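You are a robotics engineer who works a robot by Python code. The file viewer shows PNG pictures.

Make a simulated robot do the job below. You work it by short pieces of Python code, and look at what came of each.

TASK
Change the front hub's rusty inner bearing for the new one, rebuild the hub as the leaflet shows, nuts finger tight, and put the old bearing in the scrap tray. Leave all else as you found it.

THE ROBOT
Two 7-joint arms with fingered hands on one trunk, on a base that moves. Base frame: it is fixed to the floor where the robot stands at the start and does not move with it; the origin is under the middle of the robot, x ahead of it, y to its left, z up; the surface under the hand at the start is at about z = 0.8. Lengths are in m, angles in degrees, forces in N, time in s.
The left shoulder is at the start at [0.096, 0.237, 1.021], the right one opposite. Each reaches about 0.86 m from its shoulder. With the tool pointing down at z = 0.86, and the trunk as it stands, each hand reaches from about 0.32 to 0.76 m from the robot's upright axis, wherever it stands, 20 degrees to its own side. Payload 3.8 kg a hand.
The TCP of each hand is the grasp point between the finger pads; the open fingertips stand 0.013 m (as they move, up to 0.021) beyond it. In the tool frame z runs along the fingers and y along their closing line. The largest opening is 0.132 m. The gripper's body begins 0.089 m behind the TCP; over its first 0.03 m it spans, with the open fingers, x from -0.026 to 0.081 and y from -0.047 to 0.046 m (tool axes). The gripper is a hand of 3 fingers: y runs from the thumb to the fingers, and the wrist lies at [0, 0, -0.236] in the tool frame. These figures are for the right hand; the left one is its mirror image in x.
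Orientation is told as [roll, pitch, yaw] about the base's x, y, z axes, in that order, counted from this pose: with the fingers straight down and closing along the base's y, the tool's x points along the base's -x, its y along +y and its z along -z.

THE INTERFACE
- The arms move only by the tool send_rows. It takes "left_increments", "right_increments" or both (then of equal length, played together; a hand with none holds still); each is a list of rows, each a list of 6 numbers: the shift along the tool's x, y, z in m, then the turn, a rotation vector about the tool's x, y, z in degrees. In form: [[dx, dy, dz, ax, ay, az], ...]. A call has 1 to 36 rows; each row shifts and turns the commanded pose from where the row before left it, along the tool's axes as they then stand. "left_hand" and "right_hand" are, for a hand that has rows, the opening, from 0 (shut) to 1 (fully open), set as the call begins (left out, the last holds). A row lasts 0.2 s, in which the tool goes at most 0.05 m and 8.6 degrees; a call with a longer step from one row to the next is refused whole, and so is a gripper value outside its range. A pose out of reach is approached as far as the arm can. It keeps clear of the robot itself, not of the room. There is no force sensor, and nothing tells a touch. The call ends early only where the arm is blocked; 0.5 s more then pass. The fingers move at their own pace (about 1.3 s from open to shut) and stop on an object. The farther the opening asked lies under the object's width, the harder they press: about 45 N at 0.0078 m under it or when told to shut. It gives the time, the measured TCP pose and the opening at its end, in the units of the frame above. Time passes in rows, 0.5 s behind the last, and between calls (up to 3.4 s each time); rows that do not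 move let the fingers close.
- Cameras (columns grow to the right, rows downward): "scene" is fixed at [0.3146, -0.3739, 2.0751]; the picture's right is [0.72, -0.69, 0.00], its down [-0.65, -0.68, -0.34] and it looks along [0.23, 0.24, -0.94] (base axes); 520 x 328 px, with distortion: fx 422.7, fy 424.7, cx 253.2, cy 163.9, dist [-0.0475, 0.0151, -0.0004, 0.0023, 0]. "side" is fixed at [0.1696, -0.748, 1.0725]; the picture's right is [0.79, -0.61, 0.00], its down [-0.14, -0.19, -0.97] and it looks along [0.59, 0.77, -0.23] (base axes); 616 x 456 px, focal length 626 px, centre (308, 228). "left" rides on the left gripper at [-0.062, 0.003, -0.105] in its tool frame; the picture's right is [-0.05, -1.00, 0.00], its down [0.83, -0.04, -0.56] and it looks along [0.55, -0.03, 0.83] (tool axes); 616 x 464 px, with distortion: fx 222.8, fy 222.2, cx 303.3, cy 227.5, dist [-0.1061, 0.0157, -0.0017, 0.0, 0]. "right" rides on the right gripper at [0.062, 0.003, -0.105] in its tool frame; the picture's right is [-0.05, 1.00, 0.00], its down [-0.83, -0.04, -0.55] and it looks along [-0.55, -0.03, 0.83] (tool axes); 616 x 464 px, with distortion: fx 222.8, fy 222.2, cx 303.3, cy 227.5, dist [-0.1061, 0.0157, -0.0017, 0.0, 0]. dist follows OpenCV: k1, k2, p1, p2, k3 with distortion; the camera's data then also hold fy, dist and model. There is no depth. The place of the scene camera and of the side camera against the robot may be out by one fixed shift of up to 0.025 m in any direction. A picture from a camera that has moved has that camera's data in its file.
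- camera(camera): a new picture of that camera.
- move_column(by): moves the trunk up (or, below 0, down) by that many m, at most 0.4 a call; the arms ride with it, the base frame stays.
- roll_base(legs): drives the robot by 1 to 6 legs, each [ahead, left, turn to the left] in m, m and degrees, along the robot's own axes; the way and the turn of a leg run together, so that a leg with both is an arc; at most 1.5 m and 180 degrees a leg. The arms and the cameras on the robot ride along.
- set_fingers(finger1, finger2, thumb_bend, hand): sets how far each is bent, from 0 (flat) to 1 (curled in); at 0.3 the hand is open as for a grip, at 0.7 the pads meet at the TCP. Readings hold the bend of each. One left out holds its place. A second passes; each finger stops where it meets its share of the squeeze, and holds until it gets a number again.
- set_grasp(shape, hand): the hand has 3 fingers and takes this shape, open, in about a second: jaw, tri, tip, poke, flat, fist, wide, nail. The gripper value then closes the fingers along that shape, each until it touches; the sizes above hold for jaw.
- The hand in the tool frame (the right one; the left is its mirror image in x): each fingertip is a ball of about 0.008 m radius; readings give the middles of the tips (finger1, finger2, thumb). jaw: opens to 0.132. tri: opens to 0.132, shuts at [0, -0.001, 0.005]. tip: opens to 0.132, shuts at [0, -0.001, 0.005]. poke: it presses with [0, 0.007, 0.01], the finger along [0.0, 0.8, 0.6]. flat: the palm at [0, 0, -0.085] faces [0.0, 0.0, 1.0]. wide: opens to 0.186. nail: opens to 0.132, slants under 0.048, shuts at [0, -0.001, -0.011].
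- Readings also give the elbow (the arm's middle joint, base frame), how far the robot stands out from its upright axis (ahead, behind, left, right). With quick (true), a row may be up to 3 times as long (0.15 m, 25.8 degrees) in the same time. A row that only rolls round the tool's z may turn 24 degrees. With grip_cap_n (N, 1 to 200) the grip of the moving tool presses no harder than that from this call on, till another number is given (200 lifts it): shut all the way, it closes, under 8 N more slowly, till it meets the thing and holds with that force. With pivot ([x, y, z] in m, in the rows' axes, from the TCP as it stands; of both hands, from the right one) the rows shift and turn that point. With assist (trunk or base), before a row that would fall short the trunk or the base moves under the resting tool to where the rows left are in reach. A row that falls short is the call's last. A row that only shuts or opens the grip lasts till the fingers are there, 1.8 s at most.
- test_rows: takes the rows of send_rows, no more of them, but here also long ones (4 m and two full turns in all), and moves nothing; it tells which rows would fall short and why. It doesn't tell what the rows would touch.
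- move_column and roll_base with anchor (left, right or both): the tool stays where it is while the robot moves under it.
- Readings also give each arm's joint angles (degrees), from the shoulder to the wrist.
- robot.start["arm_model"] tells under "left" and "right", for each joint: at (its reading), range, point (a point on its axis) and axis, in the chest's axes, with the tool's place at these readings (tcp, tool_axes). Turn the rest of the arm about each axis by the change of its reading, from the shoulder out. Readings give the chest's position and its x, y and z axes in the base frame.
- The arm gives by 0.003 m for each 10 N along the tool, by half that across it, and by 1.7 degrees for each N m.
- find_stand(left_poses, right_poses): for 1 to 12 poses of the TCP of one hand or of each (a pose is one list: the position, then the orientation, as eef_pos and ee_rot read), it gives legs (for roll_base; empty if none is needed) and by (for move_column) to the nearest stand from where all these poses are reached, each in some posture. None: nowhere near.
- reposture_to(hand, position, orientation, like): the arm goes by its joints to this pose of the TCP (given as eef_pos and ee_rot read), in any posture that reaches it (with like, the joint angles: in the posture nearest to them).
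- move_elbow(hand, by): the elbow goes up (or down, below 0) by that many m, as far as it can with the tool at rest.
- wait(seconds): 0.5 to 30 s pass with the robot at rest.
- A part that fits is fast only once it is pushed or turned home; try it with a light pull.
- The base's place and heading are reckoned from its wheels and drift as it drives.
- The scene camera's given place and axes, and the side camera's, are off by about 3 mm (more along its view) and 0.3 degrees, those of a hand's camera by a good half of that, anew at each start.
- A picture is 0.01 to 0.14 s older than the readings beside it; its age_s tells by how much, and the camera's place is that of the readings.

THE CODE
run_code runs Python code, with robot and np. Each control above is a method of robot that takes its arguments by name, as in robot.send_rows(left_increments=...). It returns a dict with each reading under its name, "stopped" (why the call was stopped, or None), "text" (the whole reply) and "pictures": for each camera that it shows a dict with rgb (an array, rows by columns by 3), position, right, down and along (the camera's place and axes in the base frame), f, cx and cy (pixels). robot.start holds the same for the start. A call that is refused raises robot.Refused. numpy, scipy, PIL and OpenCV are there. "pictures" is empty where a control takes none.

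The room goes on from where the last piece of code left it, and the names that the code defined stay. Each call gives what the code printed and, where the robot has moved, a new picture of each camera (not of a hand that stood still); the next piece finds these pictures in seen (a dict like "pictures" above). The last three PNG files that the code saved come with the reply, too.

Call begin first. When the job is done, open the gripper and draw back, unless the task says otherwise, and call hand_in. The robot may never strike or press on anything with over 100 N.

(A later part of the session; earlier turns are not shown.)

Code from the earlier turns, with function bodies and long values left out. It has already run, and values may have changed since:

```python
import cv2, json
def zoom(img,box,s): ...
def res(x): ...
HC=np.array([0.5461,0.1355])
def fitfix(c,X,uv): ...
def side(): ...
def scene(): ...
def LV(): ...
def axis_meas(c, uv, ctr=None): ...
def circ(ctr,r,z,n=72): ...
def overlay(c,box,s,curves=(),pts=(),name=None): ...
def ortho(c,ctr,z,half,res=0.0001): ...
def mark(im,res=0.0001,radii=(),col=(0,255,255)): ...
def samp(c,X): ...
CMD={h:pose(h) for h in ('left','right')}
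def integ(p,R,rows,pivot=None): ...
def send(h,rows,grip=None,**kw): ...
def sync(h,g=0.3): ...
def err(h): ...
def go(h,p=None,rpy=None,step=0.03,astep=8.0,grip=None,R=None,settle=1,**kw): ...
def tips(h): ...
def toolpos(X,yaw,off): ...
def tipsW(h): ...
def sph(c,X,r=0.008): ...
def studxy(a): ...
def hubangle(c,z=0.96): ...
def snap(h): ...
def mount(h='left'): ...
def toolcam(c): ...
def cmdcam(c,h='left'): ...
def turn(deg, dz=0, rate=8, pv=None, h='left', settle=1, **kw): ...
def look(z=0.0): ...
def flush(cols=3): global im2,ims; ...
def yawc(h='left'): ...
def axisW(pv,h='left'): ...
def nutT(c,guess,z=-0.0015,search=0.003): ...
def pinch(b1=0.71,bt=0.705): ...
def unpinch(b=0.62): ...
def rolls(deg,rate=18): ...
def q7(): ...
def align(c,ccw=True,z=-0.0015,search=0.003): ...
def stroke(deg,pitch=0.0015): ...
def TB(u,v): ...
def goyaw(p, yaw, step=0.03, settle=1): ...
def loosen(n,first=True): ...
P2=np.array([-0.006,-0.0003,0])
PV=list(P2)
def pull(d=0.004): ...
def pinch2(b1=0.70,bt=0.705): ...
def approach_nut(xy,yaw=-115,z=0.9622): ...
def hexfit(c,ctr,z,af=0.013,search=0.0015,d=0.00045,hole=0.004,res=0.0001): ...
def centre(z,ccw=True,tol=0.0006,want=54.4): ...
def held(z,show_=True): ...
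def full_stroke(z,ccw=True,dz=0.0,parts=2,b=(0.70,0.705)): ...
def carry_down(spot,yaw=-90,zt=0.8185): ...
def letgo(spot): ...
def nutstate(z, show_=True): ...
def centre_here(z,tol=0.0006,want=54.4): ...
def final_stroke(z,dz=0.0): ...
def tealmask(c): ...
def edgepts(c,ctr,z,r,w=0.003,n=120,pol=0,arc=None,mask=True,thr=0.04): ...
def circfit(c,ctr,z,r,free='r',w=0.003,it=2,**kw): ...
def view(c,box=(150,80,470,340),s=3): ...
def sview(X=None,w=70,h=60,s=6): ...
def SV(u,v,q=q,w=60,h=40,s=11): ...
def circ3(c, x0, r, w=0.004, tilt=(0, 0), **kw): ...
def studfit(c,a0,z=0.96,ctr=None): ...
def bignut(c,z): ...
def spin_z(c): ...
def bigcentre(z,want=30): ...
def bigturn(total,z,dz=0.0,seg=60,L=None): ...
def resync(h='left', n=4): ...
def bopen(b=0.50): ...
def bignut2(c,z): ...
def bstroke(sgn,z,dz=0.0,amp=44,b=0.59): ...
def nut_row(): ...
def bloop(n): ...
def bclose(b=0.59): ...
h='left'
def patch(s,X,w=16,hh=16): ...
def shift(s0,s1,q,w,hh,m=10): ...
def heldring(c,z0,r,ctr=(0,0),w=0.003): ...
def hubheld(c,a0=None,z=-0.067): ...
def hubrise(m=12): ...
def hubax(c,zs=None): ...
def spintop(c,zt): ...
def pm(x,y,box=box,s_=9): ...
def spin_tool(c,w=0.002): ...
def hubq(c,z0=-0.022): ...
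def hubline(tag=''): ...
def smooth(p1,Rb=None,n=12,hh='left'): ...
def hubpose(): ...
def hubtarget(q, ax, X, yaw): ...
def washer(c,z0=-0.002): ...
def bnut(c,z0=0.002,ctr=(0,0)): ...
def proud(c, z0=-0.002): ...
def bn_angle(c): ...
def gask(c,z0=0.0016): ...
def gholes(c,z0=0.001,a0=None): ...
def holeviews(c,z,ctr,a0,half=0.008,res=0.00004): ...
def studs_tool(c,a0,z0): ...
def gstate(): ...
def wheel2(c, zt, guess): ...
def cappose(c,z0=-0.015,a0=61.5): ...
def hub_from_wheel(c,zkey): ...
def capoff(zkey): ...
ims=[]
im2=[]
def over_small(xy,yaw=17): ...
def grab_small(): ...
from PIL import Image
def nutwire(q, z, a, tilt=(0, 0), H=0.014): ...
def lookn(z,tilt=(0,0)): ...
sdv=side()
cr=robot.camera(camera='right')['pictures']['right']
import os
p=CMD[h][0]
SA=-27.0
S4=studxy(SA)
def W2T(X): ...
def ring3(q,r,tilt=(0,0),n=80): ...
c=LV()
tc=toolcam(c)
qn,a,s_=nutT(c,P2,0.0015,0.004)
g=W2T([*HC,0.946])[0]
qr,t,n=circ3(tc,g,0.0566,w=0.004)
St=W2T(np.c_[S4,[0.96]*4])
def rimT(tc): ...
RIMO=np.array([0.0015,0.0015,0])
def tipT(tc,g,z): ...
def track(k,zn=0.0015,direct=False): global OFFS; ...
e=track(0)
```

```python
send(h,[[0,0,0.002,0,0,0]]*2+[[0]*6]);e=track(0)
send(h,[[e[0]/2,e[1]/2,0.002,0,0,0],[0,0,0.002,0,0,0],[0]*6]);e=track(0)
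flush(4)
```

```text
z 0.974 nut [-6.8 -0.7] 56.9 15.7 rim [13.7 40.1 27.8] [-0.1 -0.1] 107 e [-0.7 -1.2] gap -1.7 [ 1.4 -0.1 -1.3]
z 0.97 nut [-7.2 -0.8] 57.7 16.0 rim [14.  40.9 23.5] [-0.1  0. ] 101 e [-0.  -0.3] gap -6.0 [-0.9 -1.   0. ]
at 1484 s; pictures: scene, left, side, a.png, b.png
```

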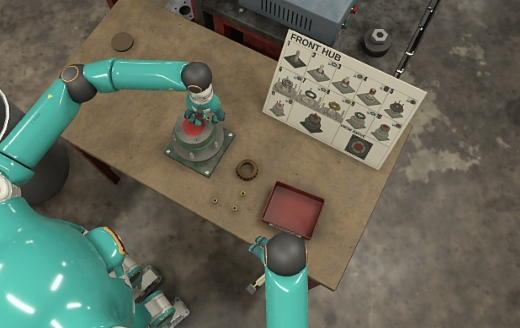

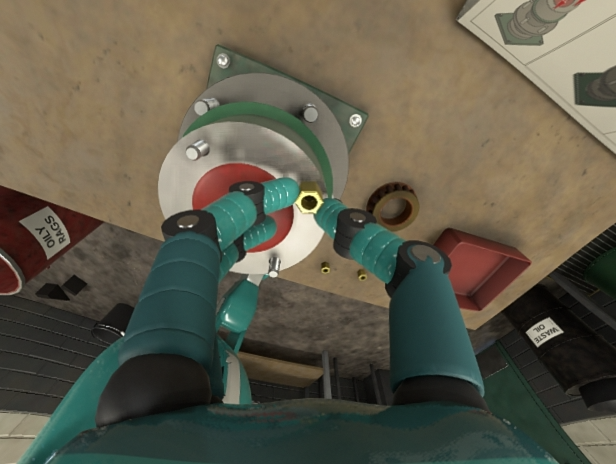

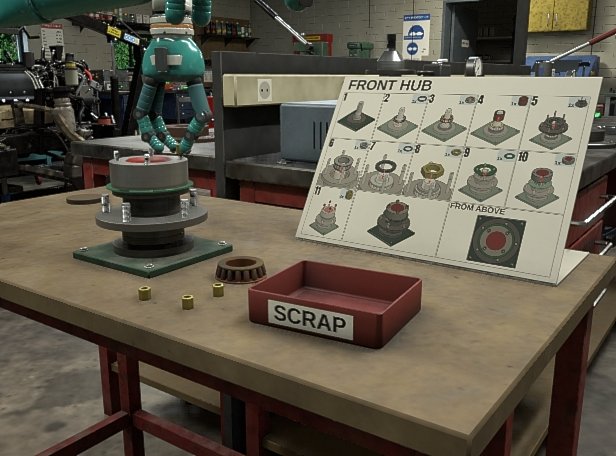

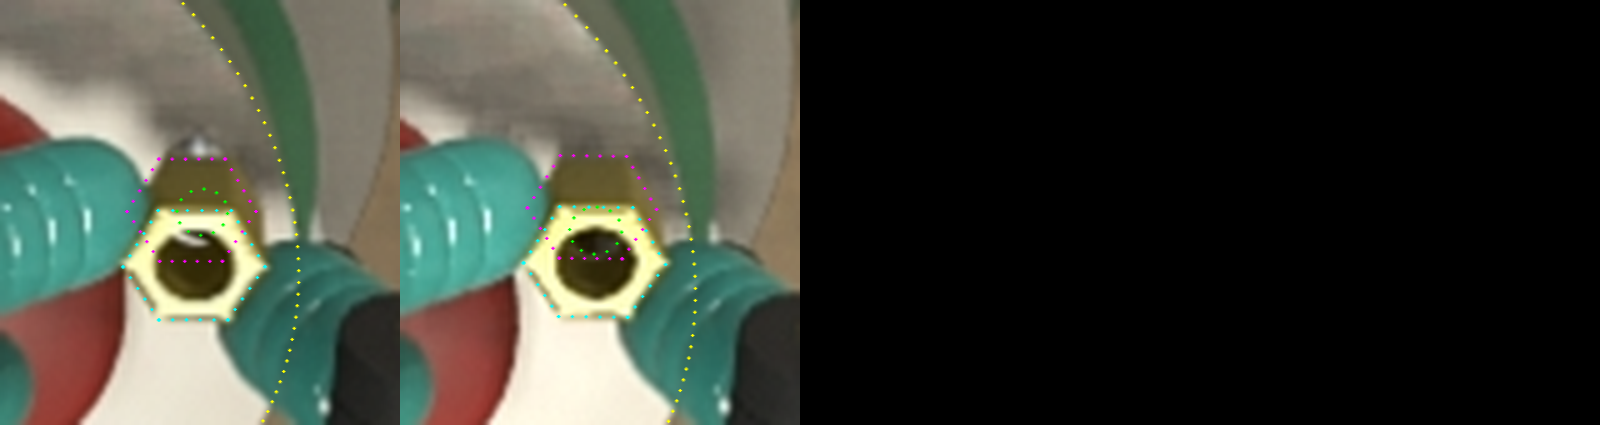

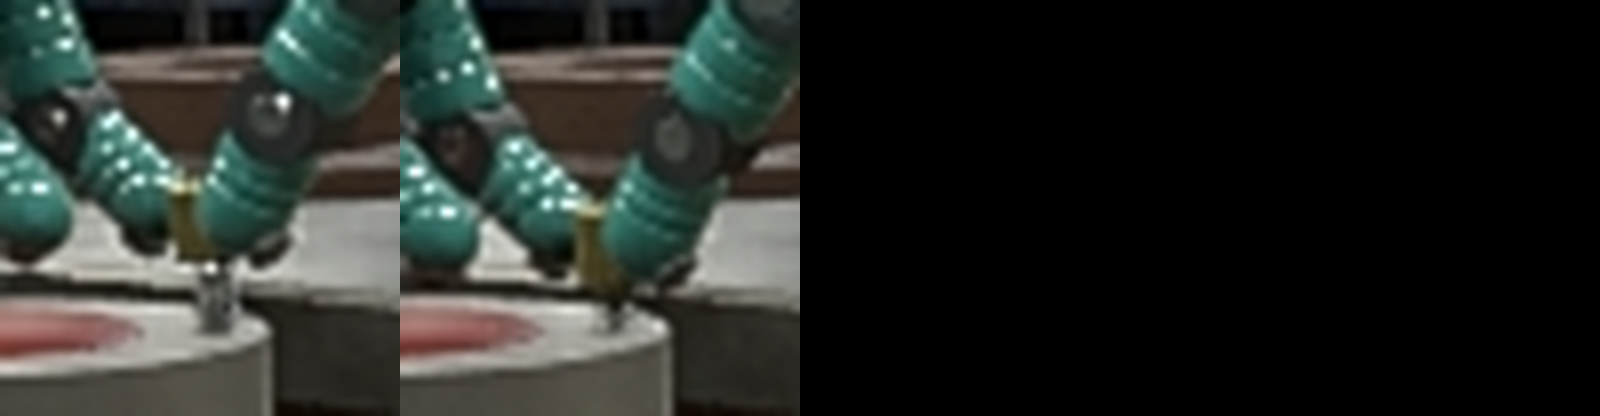

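```python
send(h,[[0,0,0.002,0,0,0]]*2+[[0]*6]);e=track(0)
unpinch(0.66);unpinch(0.62);e=track(0)
flush(4)
```

```text
z 0.966 nut [-7.4 -1. ] 56.1 13.1 rim [14.4 41.  19.8] [-0.2 -0. ] 103 e [0.5 0. ] gap -9.7 [ 0.2 -0.1 -1. ]
z 0.966 nut [-6.8 -1.3] 51.4 12.5 rim [14.6 40.9 20. ] [-0.1 -0.1] 112 e [0.2 0.2] gap -9.5 [ 0.2  0.1 -0.7]
at 1487 s; pictures: scene, left, side, a.png, b.png
```

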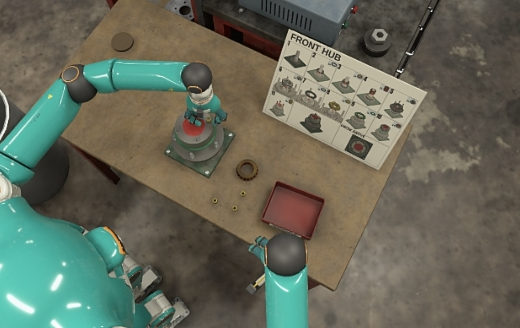

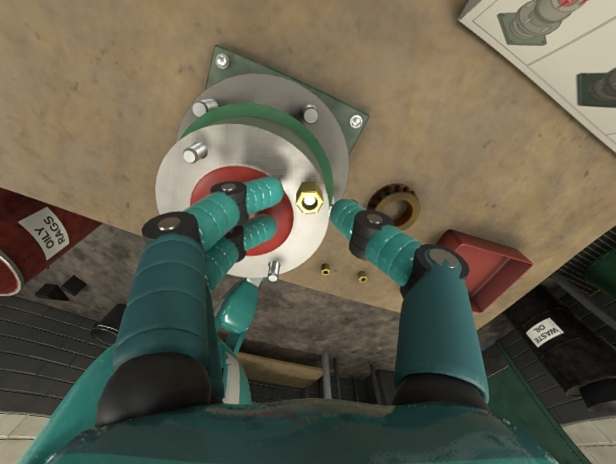

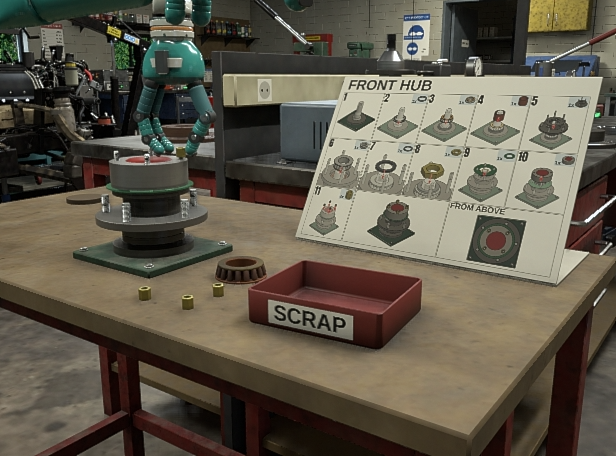

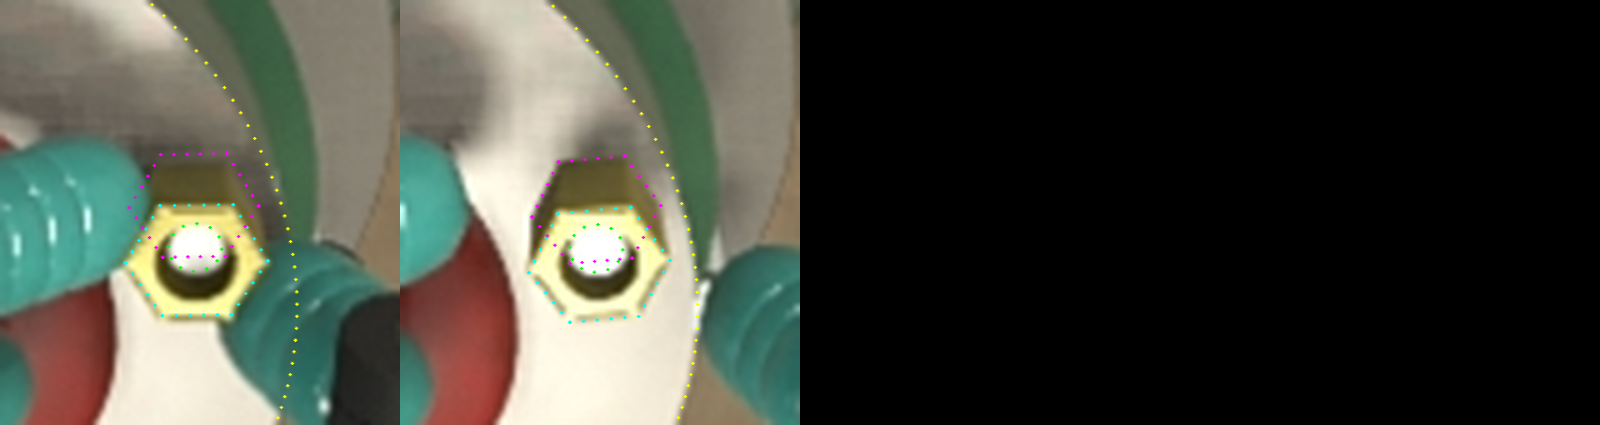

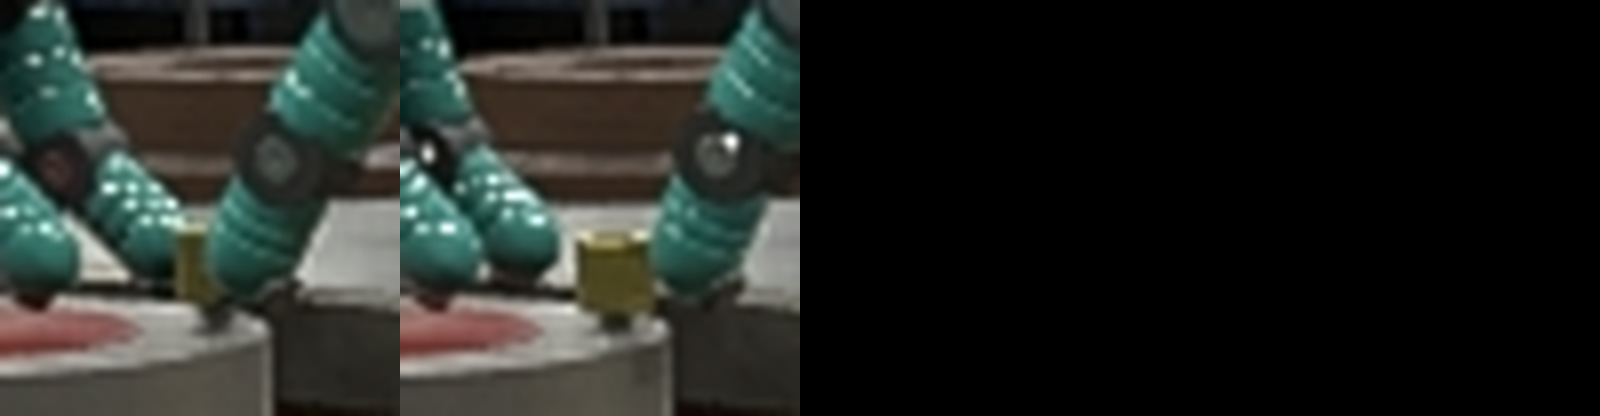

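```python
def cw_stroke(ztop,zt,parts=3,b=(0.69,0.69),limit=None,drop=0.002/360):
    # ztop: world height of the nut's top; zt: TCP height at the start
    unpinch();p=CMD[h][0]
    send(h,rolls(140-q7())+[[0,0,p[2]-zt,0,0,0],[0]*6],pivot=PV)
    z=zt-ztop
    if not centre(z,False): return 0
    pinch2(*b)
    if not held(z,False): return 0
    D_=-165-q7()
    if limit: D_=max(D_,-limit)
    tot=0
    for k in range(parts):
        rw=rolls(D_/parts);dz=min(drop*abs(D_/parts),max(CMD[h][0][2]-0.9615,0))
        send(h,[[0,0,dz/len(rw),0,0,r[5]] for r in rw]+[[0]*6],pivot=PV);tot+=D_/parts;z-=drop*D_/parts+dz
        if not held(z,True): break
    print('turned',round(tot));return tot
send(h,[[0]*6],grip_cap_n=20)
nutstate(0.002,False)
cw_stroke(0.964,0.9640)
unpinch(0.66);unpinch();nutstate(0.0)
flush(4)
```

```text
state: hub -28.3 hex 45.4 rel 13.7 score 12.4
  centre [1.3 0.2] 14.9 11.8 -20
  centre [-0.1  0.3] 52.9 13.6 2
  held [0.  0.7] 55.2 13.1 spacing 0.0213 True
65.2 (array([ 0.3, -0.5,  0.5]), array([ 0.2,  0. , -0.6])) [[-0.0117, 0.0108, 0.0057], [0.0122, 0.0243, 0.0048], [0.0, -0.0121, 0.004]] 0.01
  held [0.4 0.6] 56.1 11.5 spacing 0.0229 True
-28.8 (array([ 1.1, -1.3, -0.4]), array([ 0.1, -0.3, -0.2])) [[-0.0124, 0.0117, 0.0061], [0.0122, 0.0243, 0.0048], [0.0, -0.0121, 0.004]] 0.0115
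  held [-0.   1.1] 56.0 13.4 spacing 0.0238 True
-122.7 (array([0.2, 0.6, 0.7]), array([ 0.1, -0.1, -0.1])) [[-0.0124, 0.0117, 0.0061], [0.0122, 0.0243, 0.0048], [-0.0006, -0.0118, 0.0053]] 0.0118
  held [-0.1  0.4] 52.5 10.7 spacing 0.0235 True
turned -282
-122.7 (array([-0. ,  0.6,  0.3]), array([0.1, 0. , 0. ])) [[-0.0117, 0.0211, 0.0067], [0.0122, 0.0243, 0.0048], [0.0, -0.0221, 0.0032]] 0.0295
  state: hub -27.7 hex 5.7 rel 33.4 score 10.9
at 1501 s; pictures: scene, left, side, a.png, b.png
```

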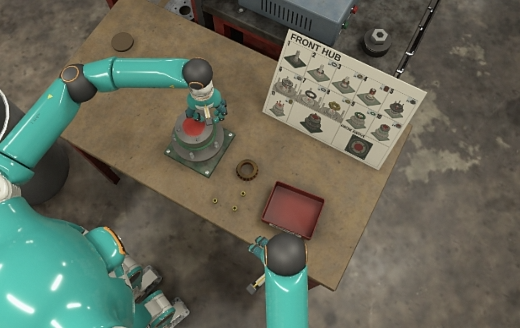

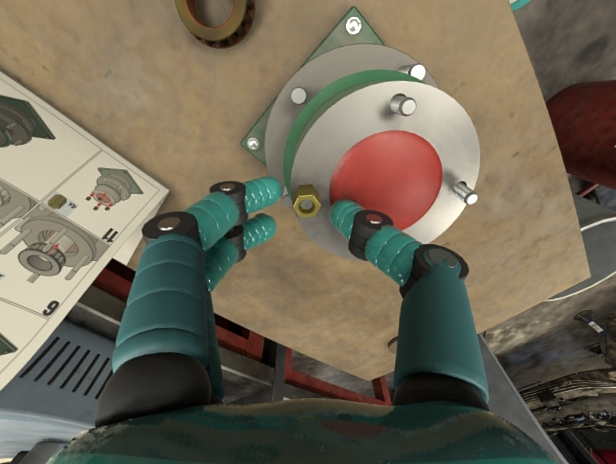

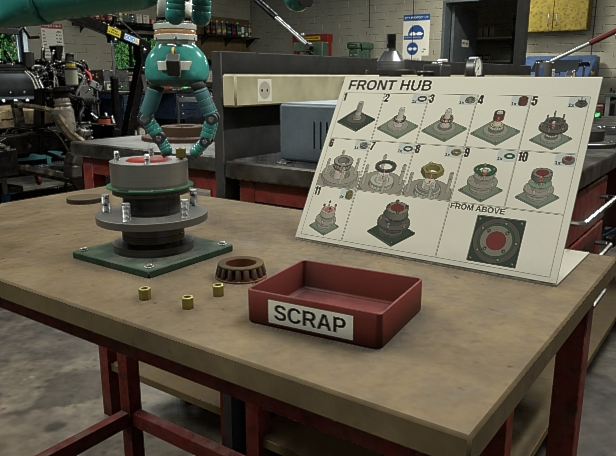

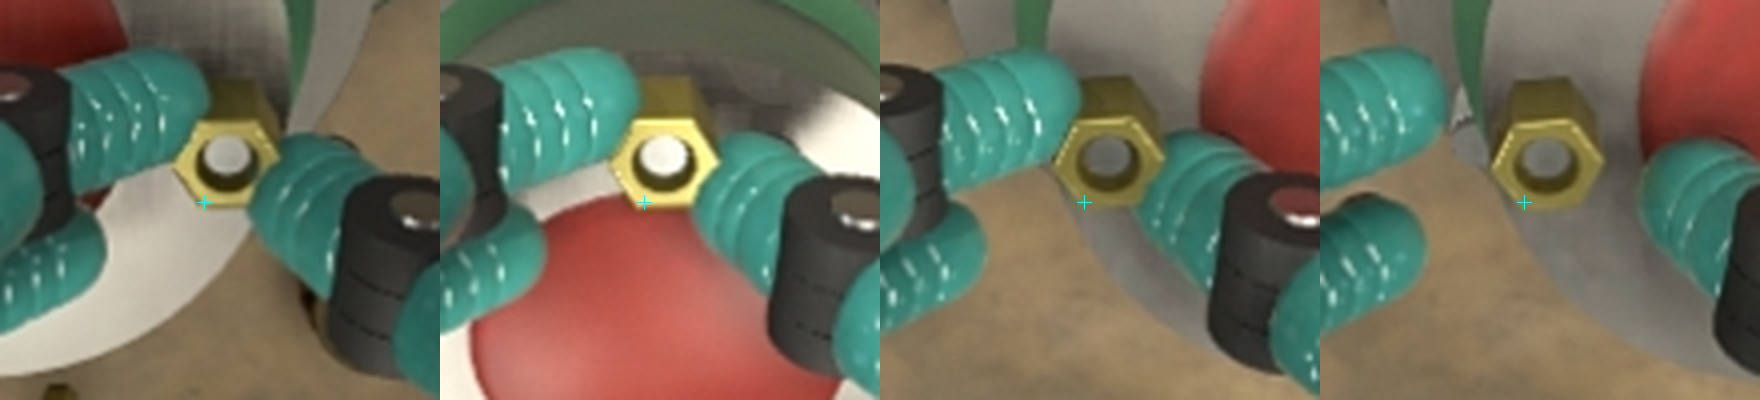

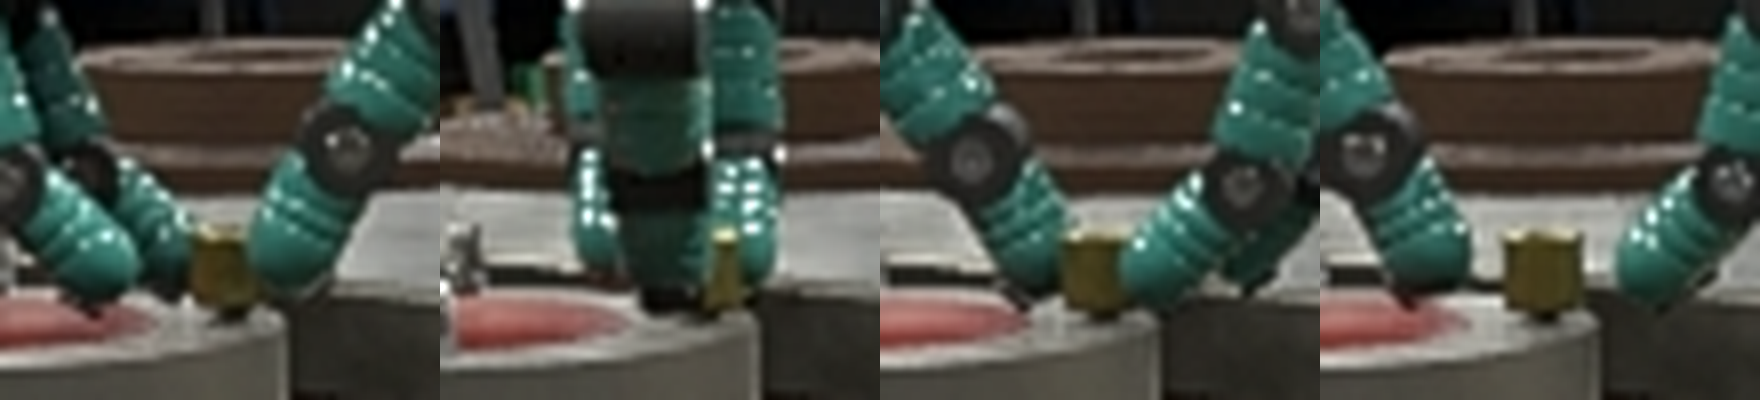

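```python
cw_stroke(0.9624,0.9628)
unpinch(0.66);unpinch();nutstate(0.0007)
flush(4)
```

```text
centre [2.1 0.4] 56.0 11.1 -2
  centre [-0.3 -0.3] 55.7 11.0 -1
  held [-0.3  0.3] 57.3 11.5 spacing 0.0212 True
80.6 (array([-1.2, -0.2, -1.1]), array([ 0. ,  0.1, -0.1])) [[-0.0117, 0.0121, 0.0055], [0.0122, 0.0243, 0.0048], [0.0, -0.0118, 0.0048]] 0.0112
  held [0.  0.7] 49.0 11.5 spacing 0.0239 True
-20.6 (array([-0.4,  0.1, -0.4]), array([ 0.2, -0.2, -0.4])) [[-0.0118, 0.0103, 0.0052], [0.0117, 0.0262, 0.0053], [0.0, -0.0118, 0.0048]] 0.011
  held [1.7 0.3] 49.1 14.4 spacing 0.0221 True
-121.9 (array([ 0.1,  1.1, -0.4]), array([ 0.1,  0.1, -0.3])) [[-0.012, 0.0097, 0.006], [0.0115, 0.0243, 0.0049], [-0.0009, -0.0106, 0.0042]] 0.0092
  held [ 0.9 -0.8] 41.7 9.4 spacing 0.0203 True
turned -304
-121.9 (array([ 0.1, -0.3, -0.4]), array([ 0.1,  0.2, -0.3])) [[-0.0121, 0.0206, 0.0051], [0.0115, 0.0243, 0.0049], [-0.0003, -0.0149, 0.0044]] 0.0227
  state: hub -25.3 hex 15.1 rel 40.4 score 10.5
at 1517 s; pictures: scene, left, side, a.png, b.png
```

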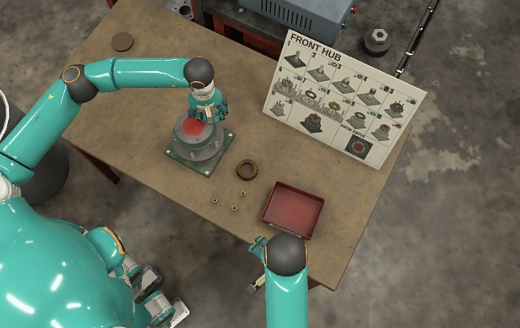

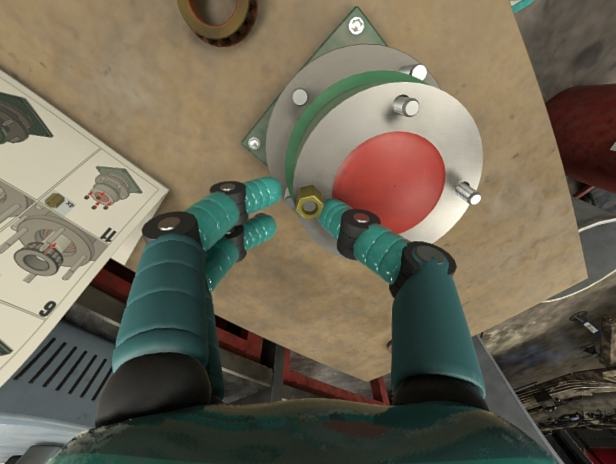

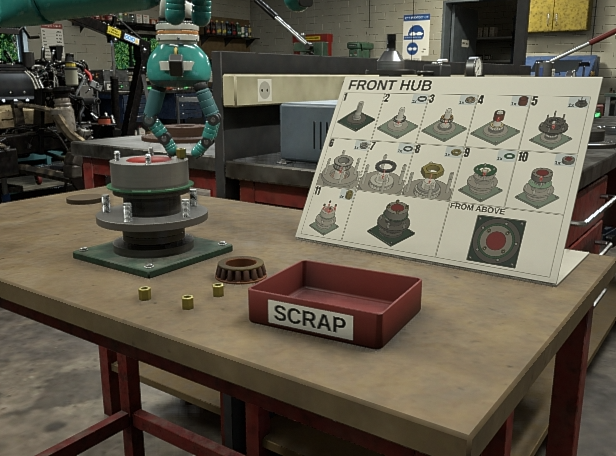

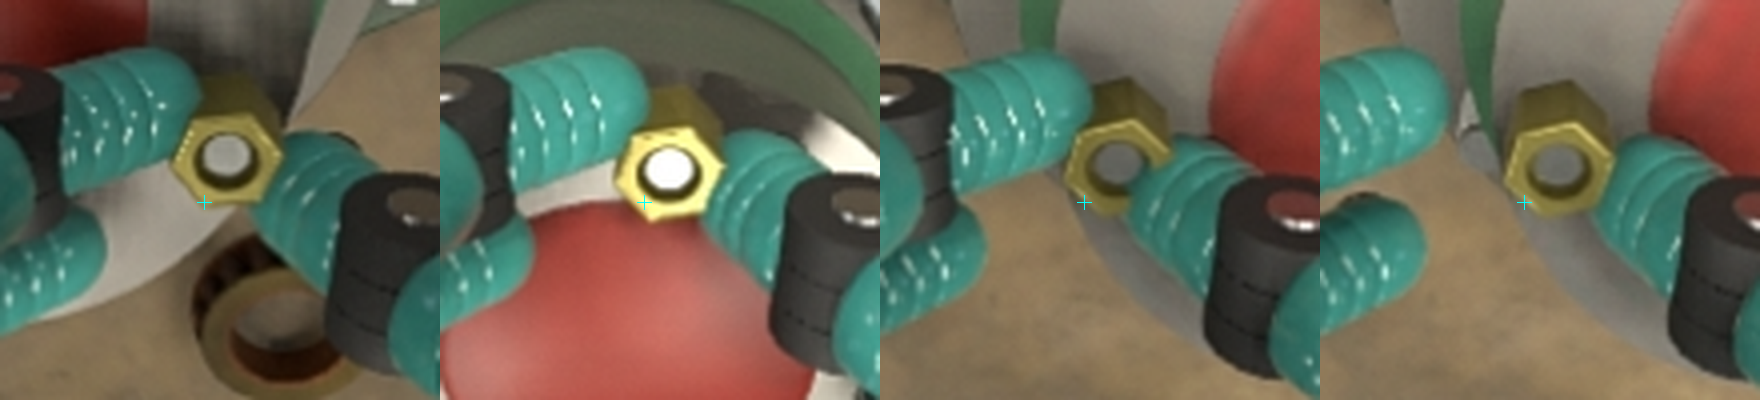

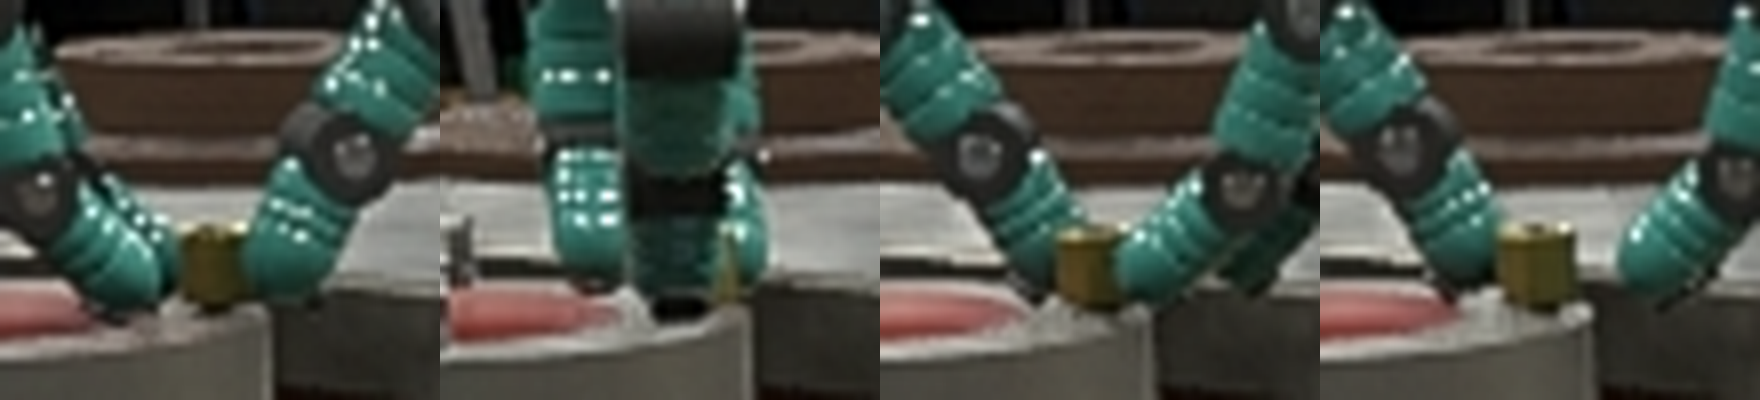

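```python
send(h,[[0,0,-0.003,0,0,0],[0]*6]);unpinch();print(tips(h));nutstate(0.0035)
def cw_stroke(ztop,zt,parts=3,b=(0.69,0.69),limit=None,drop=0.002/360,zmin=0.9625):
    p=CMD[h][0]
    if p[2]<0.9645: send(h,[[0,0,p[2]-0.9645,0,0,0]])
    unpinch();p=CMD[h][0]
    send(h,rolls(140-q7())+[[0,0,p[2]-zt,0,0,0],[0]*6],pivot=PV)
    z=zt-ztop
    if not centre(z,False): return 0
    pinch2(*b)
    if not held(z,False): return 0
    D_=-165-q7()
    if limit: D_=max(D_,-limit)
    tot=0
    for k in range(parts):
        rw=rolls(D_/parts);dz=min(drop*abs(D_/parts),max(CMD[h][0][2]-zmin,0))
        send(h,[[0,0,dz/len(rw),0,0,r[5]] for r in rw]+[[0]*6],pivot=PV);tot+=D_/parts;z-=drop*D_/parts+dz
        if not held(z,True): break
    print('turned',round(tot));return tot
cw_stroke(0.9608,0.9622,parts=4,b=(0.695,0.695),limit=160)
flush(5)
```

```text
[[-0.0121  0.0206  0.0051]
 [ 0.0115  0.0243  0.0049]
 [-0.0003 -0.0229  0.0041]]
-121.9 (array([-0.7, -0.9, -2.5]), array([-0. ,  0.1, -0.3])) [[-0.0121, 0.0206, 0.0051], [0.0115, 0.0243, 0.0049], [-0.0003, -0.0229, 0.0041]] 0.0303
  state: hub -25.3 hex 15.2 rel 40.5 score 10.8
  centre [-0.2 -1.3] 47.2 11.3 7
  centre [-0.4 -0.7] 54.1 10.9 0
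  held [0.2 0.4] 55.8 10.7 spacing 0.0214 True
150.0 (array([ 1.1, -0.6,  0.3]), array([-0. ,  0. , -0.2])) [[-0.0116, 0.0113, 0.0067], [0.0115, 0.0243, 0.0049], [-0.0009, -0.0105, 0.0045]] 0.0106
  held [0.4 0.9] 53.6 15.3 spacing 0.0218 True
110.0 (array([-0.5,  0.1, -0.2]), array([ 0.2, -0.2, -0.4])) [[-0.0114, 0.0113, 0.0058], [0.0115, 0.0243, 0.0049], [-0.0004, -0.0123, 0.005]] 0.0119
  held [1.8 0.4] 49.1 15.1 spacing 0.0236 True
70.0 (array([ 0.9, -0.1, -0.3]), array([0.2, 0.2, 0.1])) [[-0.0114, 0.0113, 0.0058], [0.0115, 0.0243, 0.0049], [0.0005, -0.0121, 0.0042]] 0.0106
  held [1.8 0.7] 57.0 11.6 spacing 0.0234 True
30.0 (array([ 0.7, -0.8, -0.4]), array([ 0.2,  0.2, -0.2])) [[-0.0114, 0.0113, 0.0058], [0.0119, 0.0234, 0.0055], [-0.0001, -0.013, 0.0044]] 0.011
  held [ 1.4 -0.2] 46.8 12.7 spacing 0.0243 True
turned -160
at 1532 s; pictures: scene, left, side
```

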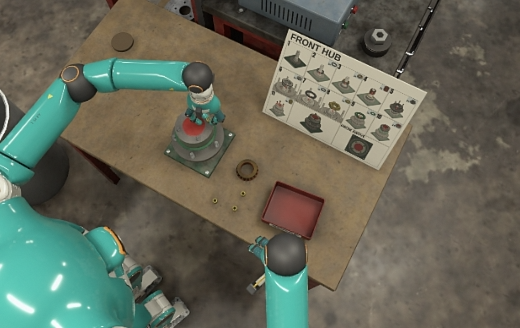

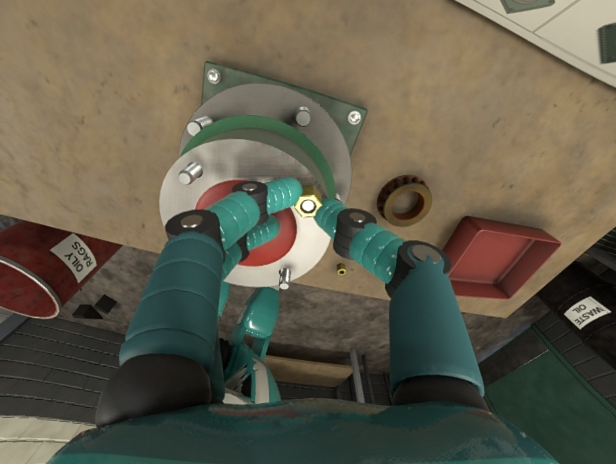

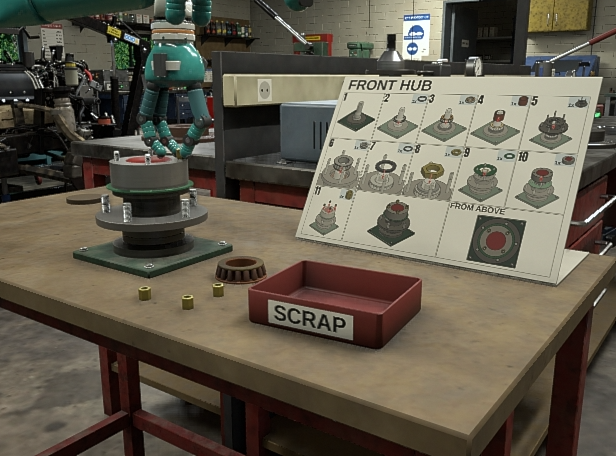

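```python
def hexW(z,show_=True):
    c=look() if show_ else LV();q,a,s_=nutT(c,P2,z,0.005);aw=(180+yawc()-a)%60;t=tips(h)
    print('  hexW',round(aw,1),'tool',a,'e',((q-P2[:2])*1000).round(1),s_,'sp',round(t[0,1]-t[2,1],4));return aw
hexW(0.002)
for k in range(3):
    send(h,rolls(-15)+[[0]*6],pivot=PV);hexW(0.002)
flush(4)
```

```text
30.0 (array([ 0.7, -0.8, -0.4]), array([ 0.2,  0.2, -0.2])) [[-0.0114, 0.0113, 0.0058], [0.0119, 0.0234, 0.0055], [-0.0001, -0.013, 0.0044]] 0.011
  hexW 45.4 tool 44.6 e [ 1.3 -0.3] 12.9 sp 0.0243
15.0 (array([ 0.5, -1. ,  0.7]), array([ 0.1, -0.1, -0.2])) [[-0.0114, 0.0113, 0.0058], [0.0119, 0.0249, 0.0066], [0.0008, -0.0112, 0.0049]] 0.0103
  hexW 27.5 tool 47.5 e [1.1 0.6] 12.9 sp 0.0225
-0.0 (array([ 0.1, -1.3,  0.3]), array([ 0.1, -0. , -0.4])) [[-0.0118, 0.0103, 0.0037], [0.0121, 0.0256, 0.0049], [0.0001, -0.0082, 0.0035]] 0.0054
  hexW 9.7 tool 50.3 e [-0.   0.8] 9.7 sp 0.0185
-15.0 (array([-0.8, -0.9,  0.8]), array([ 0.2, -0.1, -0.3])) [[-0.0123, 0.01, 0.0045], [0.0121, 0.0256, 0.0049], [-0.0005, -0.0072, 0.0017]] 0.0076
  hexW 21.4 tool 23.6 e [-0.5  0.7] 10.3 sp 0.0172
at 1535 s; pictures: scene, left, side, a.png, b.png
```

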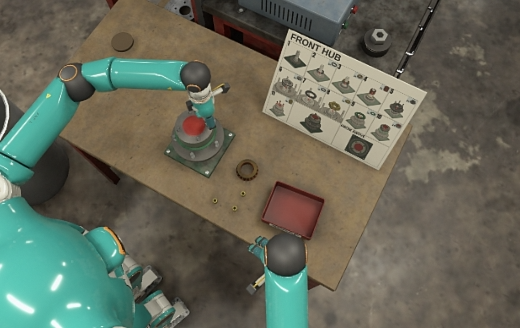

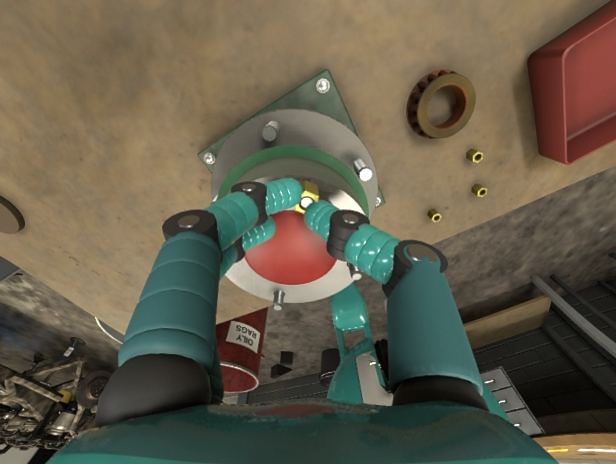

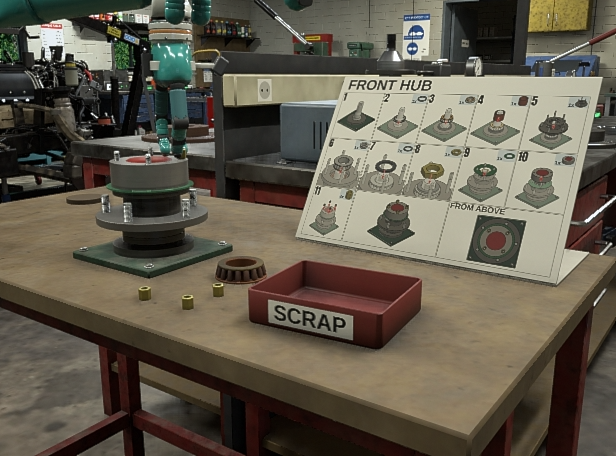

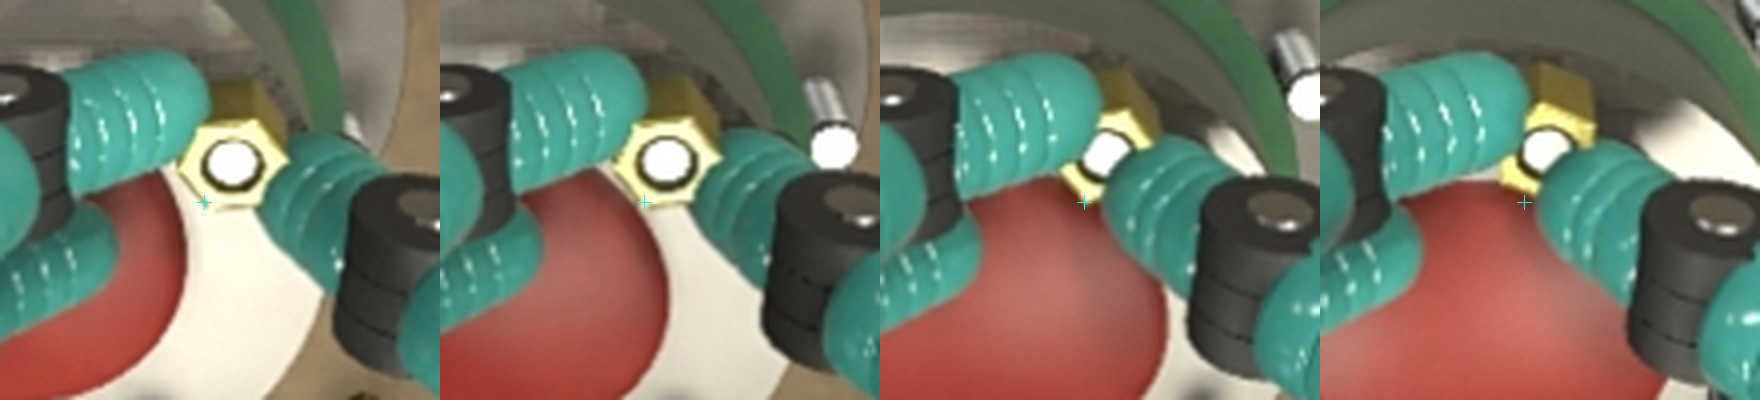

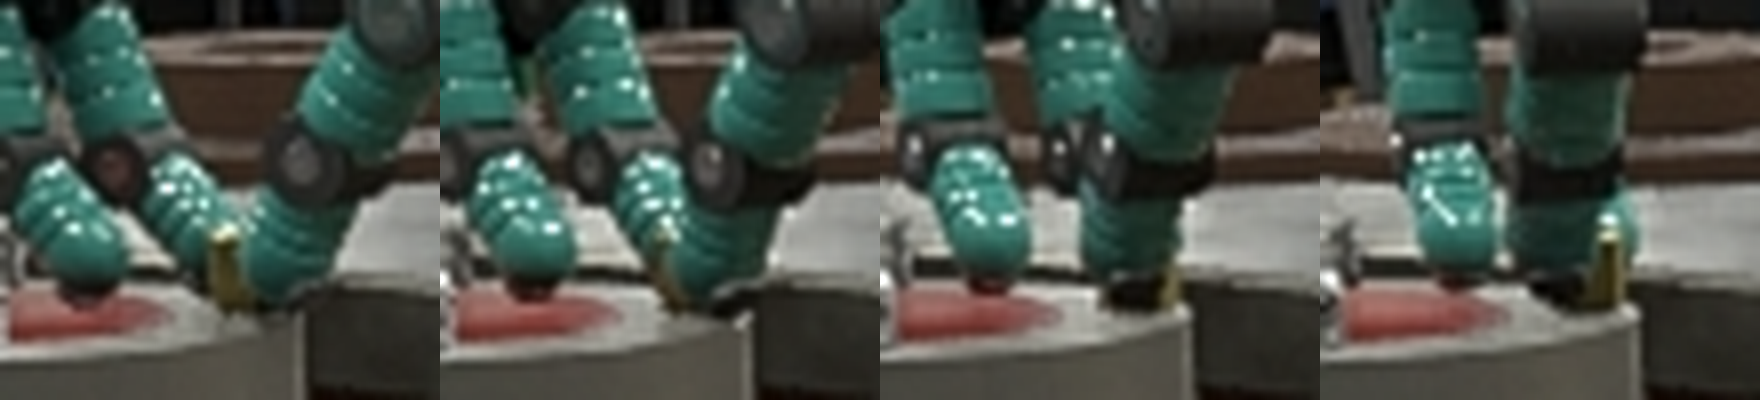

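```python
send(h,[[0,0,-0.002,0,0,0]]*3+[[0]*6]);unpinch();send(h,[[0,0,0.004,0,0,0],[0]*6]);nutstate(0.0045)
def tighten(yaw0=70,zt=0.9612,steps=3,st=12,b=(0.695,0.695),ztop=0.960):
    p=CMD[h][0]
    if p[2]<0.9645: send(h,[[0,0,p[2]-0.9645,0,0,0]])
    unpinch();p=CMD[h][0]
    send(h,(rolls(yaw0-yawc()) if abs(yaw0-yawc())>2 else [])+[[0]*6],pivot=PV)
    centre_here(CMD[h][0][2]-ztop)
    send(h,[[0,0,CMD[h][0][2]-zt,0,0,0],[0]*6],pivot=PV);z=zt-ztop
    centre_here(z);hexW(z,False)
    pinch2(*b);hexW(z)
    for k in range(steps):
        send(h,rolls(-st)+[[0]*6],pivot=PV);hexW(z)
tighten()
flush(4)
```

```text
-15.0 (array([ 1. , -0.1,  0.8]), array([ 0.2, -0.1, -0.2])) [[-0.0116, 0.0202, 0.0054], [0.0121, 0.0256, 0.0049], [-0.0003, -0.0218, 0.0039]] 0.03
  state: hub -25.5 hex 23.5 rel 49.0 score 13.0
  centre [0.7 0.3] 44.2 11.9 10
  centre [ 1.  -0.9] 54.6 12.7 0
  centre [-1.1 -0.2] 54.6 12.9 0
  hexW 25.8 tool 54.4 e [-0.8 -0.2] 12.5 sp 0.042
80.2 (array([-1.6, -1.6,  0.9]), array([ 0. ,  0.2, -0.2])) [[-0.0119, 0.01, 0.0069], [0.0121, 0.0256, 0.0049], [0.0005, -0.0139, 0.0025]] 0.0117
  hexW 24.3 tool 55.9 e [-0.3 -0.8] 11.8 sp 0.0239
68.2 (array([-1.2, -0.5,  1.2]), array([ 0.1,  0.1, -0.1])) [[-0.0117, 0.0107, 0.0076], [0.0121, 0.0256, 0.0049], [0.0005, -0.0133, 0.001]] 0.012
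  hexW 13.9 tool 54.3 e [-0.2 -0.3] 12.2 sp 0.024
56.2 (array([-2. , -0.7,  1. ]), array([ 0.5,  0.2, -0.3])) [[-0.0117, 0.0107, 0.0076], [0.0121, 0.0256, 0.0049], [0.0005, -0.0133, 0.001]] 0.0119
  hexW 7.2 tool 49.0 e [-0.3 -0.4] 13.4 sp 0.024
44.2 (array([-0.2, -0.7,  2. ]), array([ 0.5, -0.1, -0.3])) [[-0.0117, 0.0107, 0.0076], [0.0121, 0.0256, 0.0049], [0.0005, -0.0133, 0.001]] 0.012
  hexW 51.3 tool 52.9 e [-0.1 -0.2] 13.7 sp 0.024
at 1547 s; pictures: scene, left, side, a.png, b.png
```

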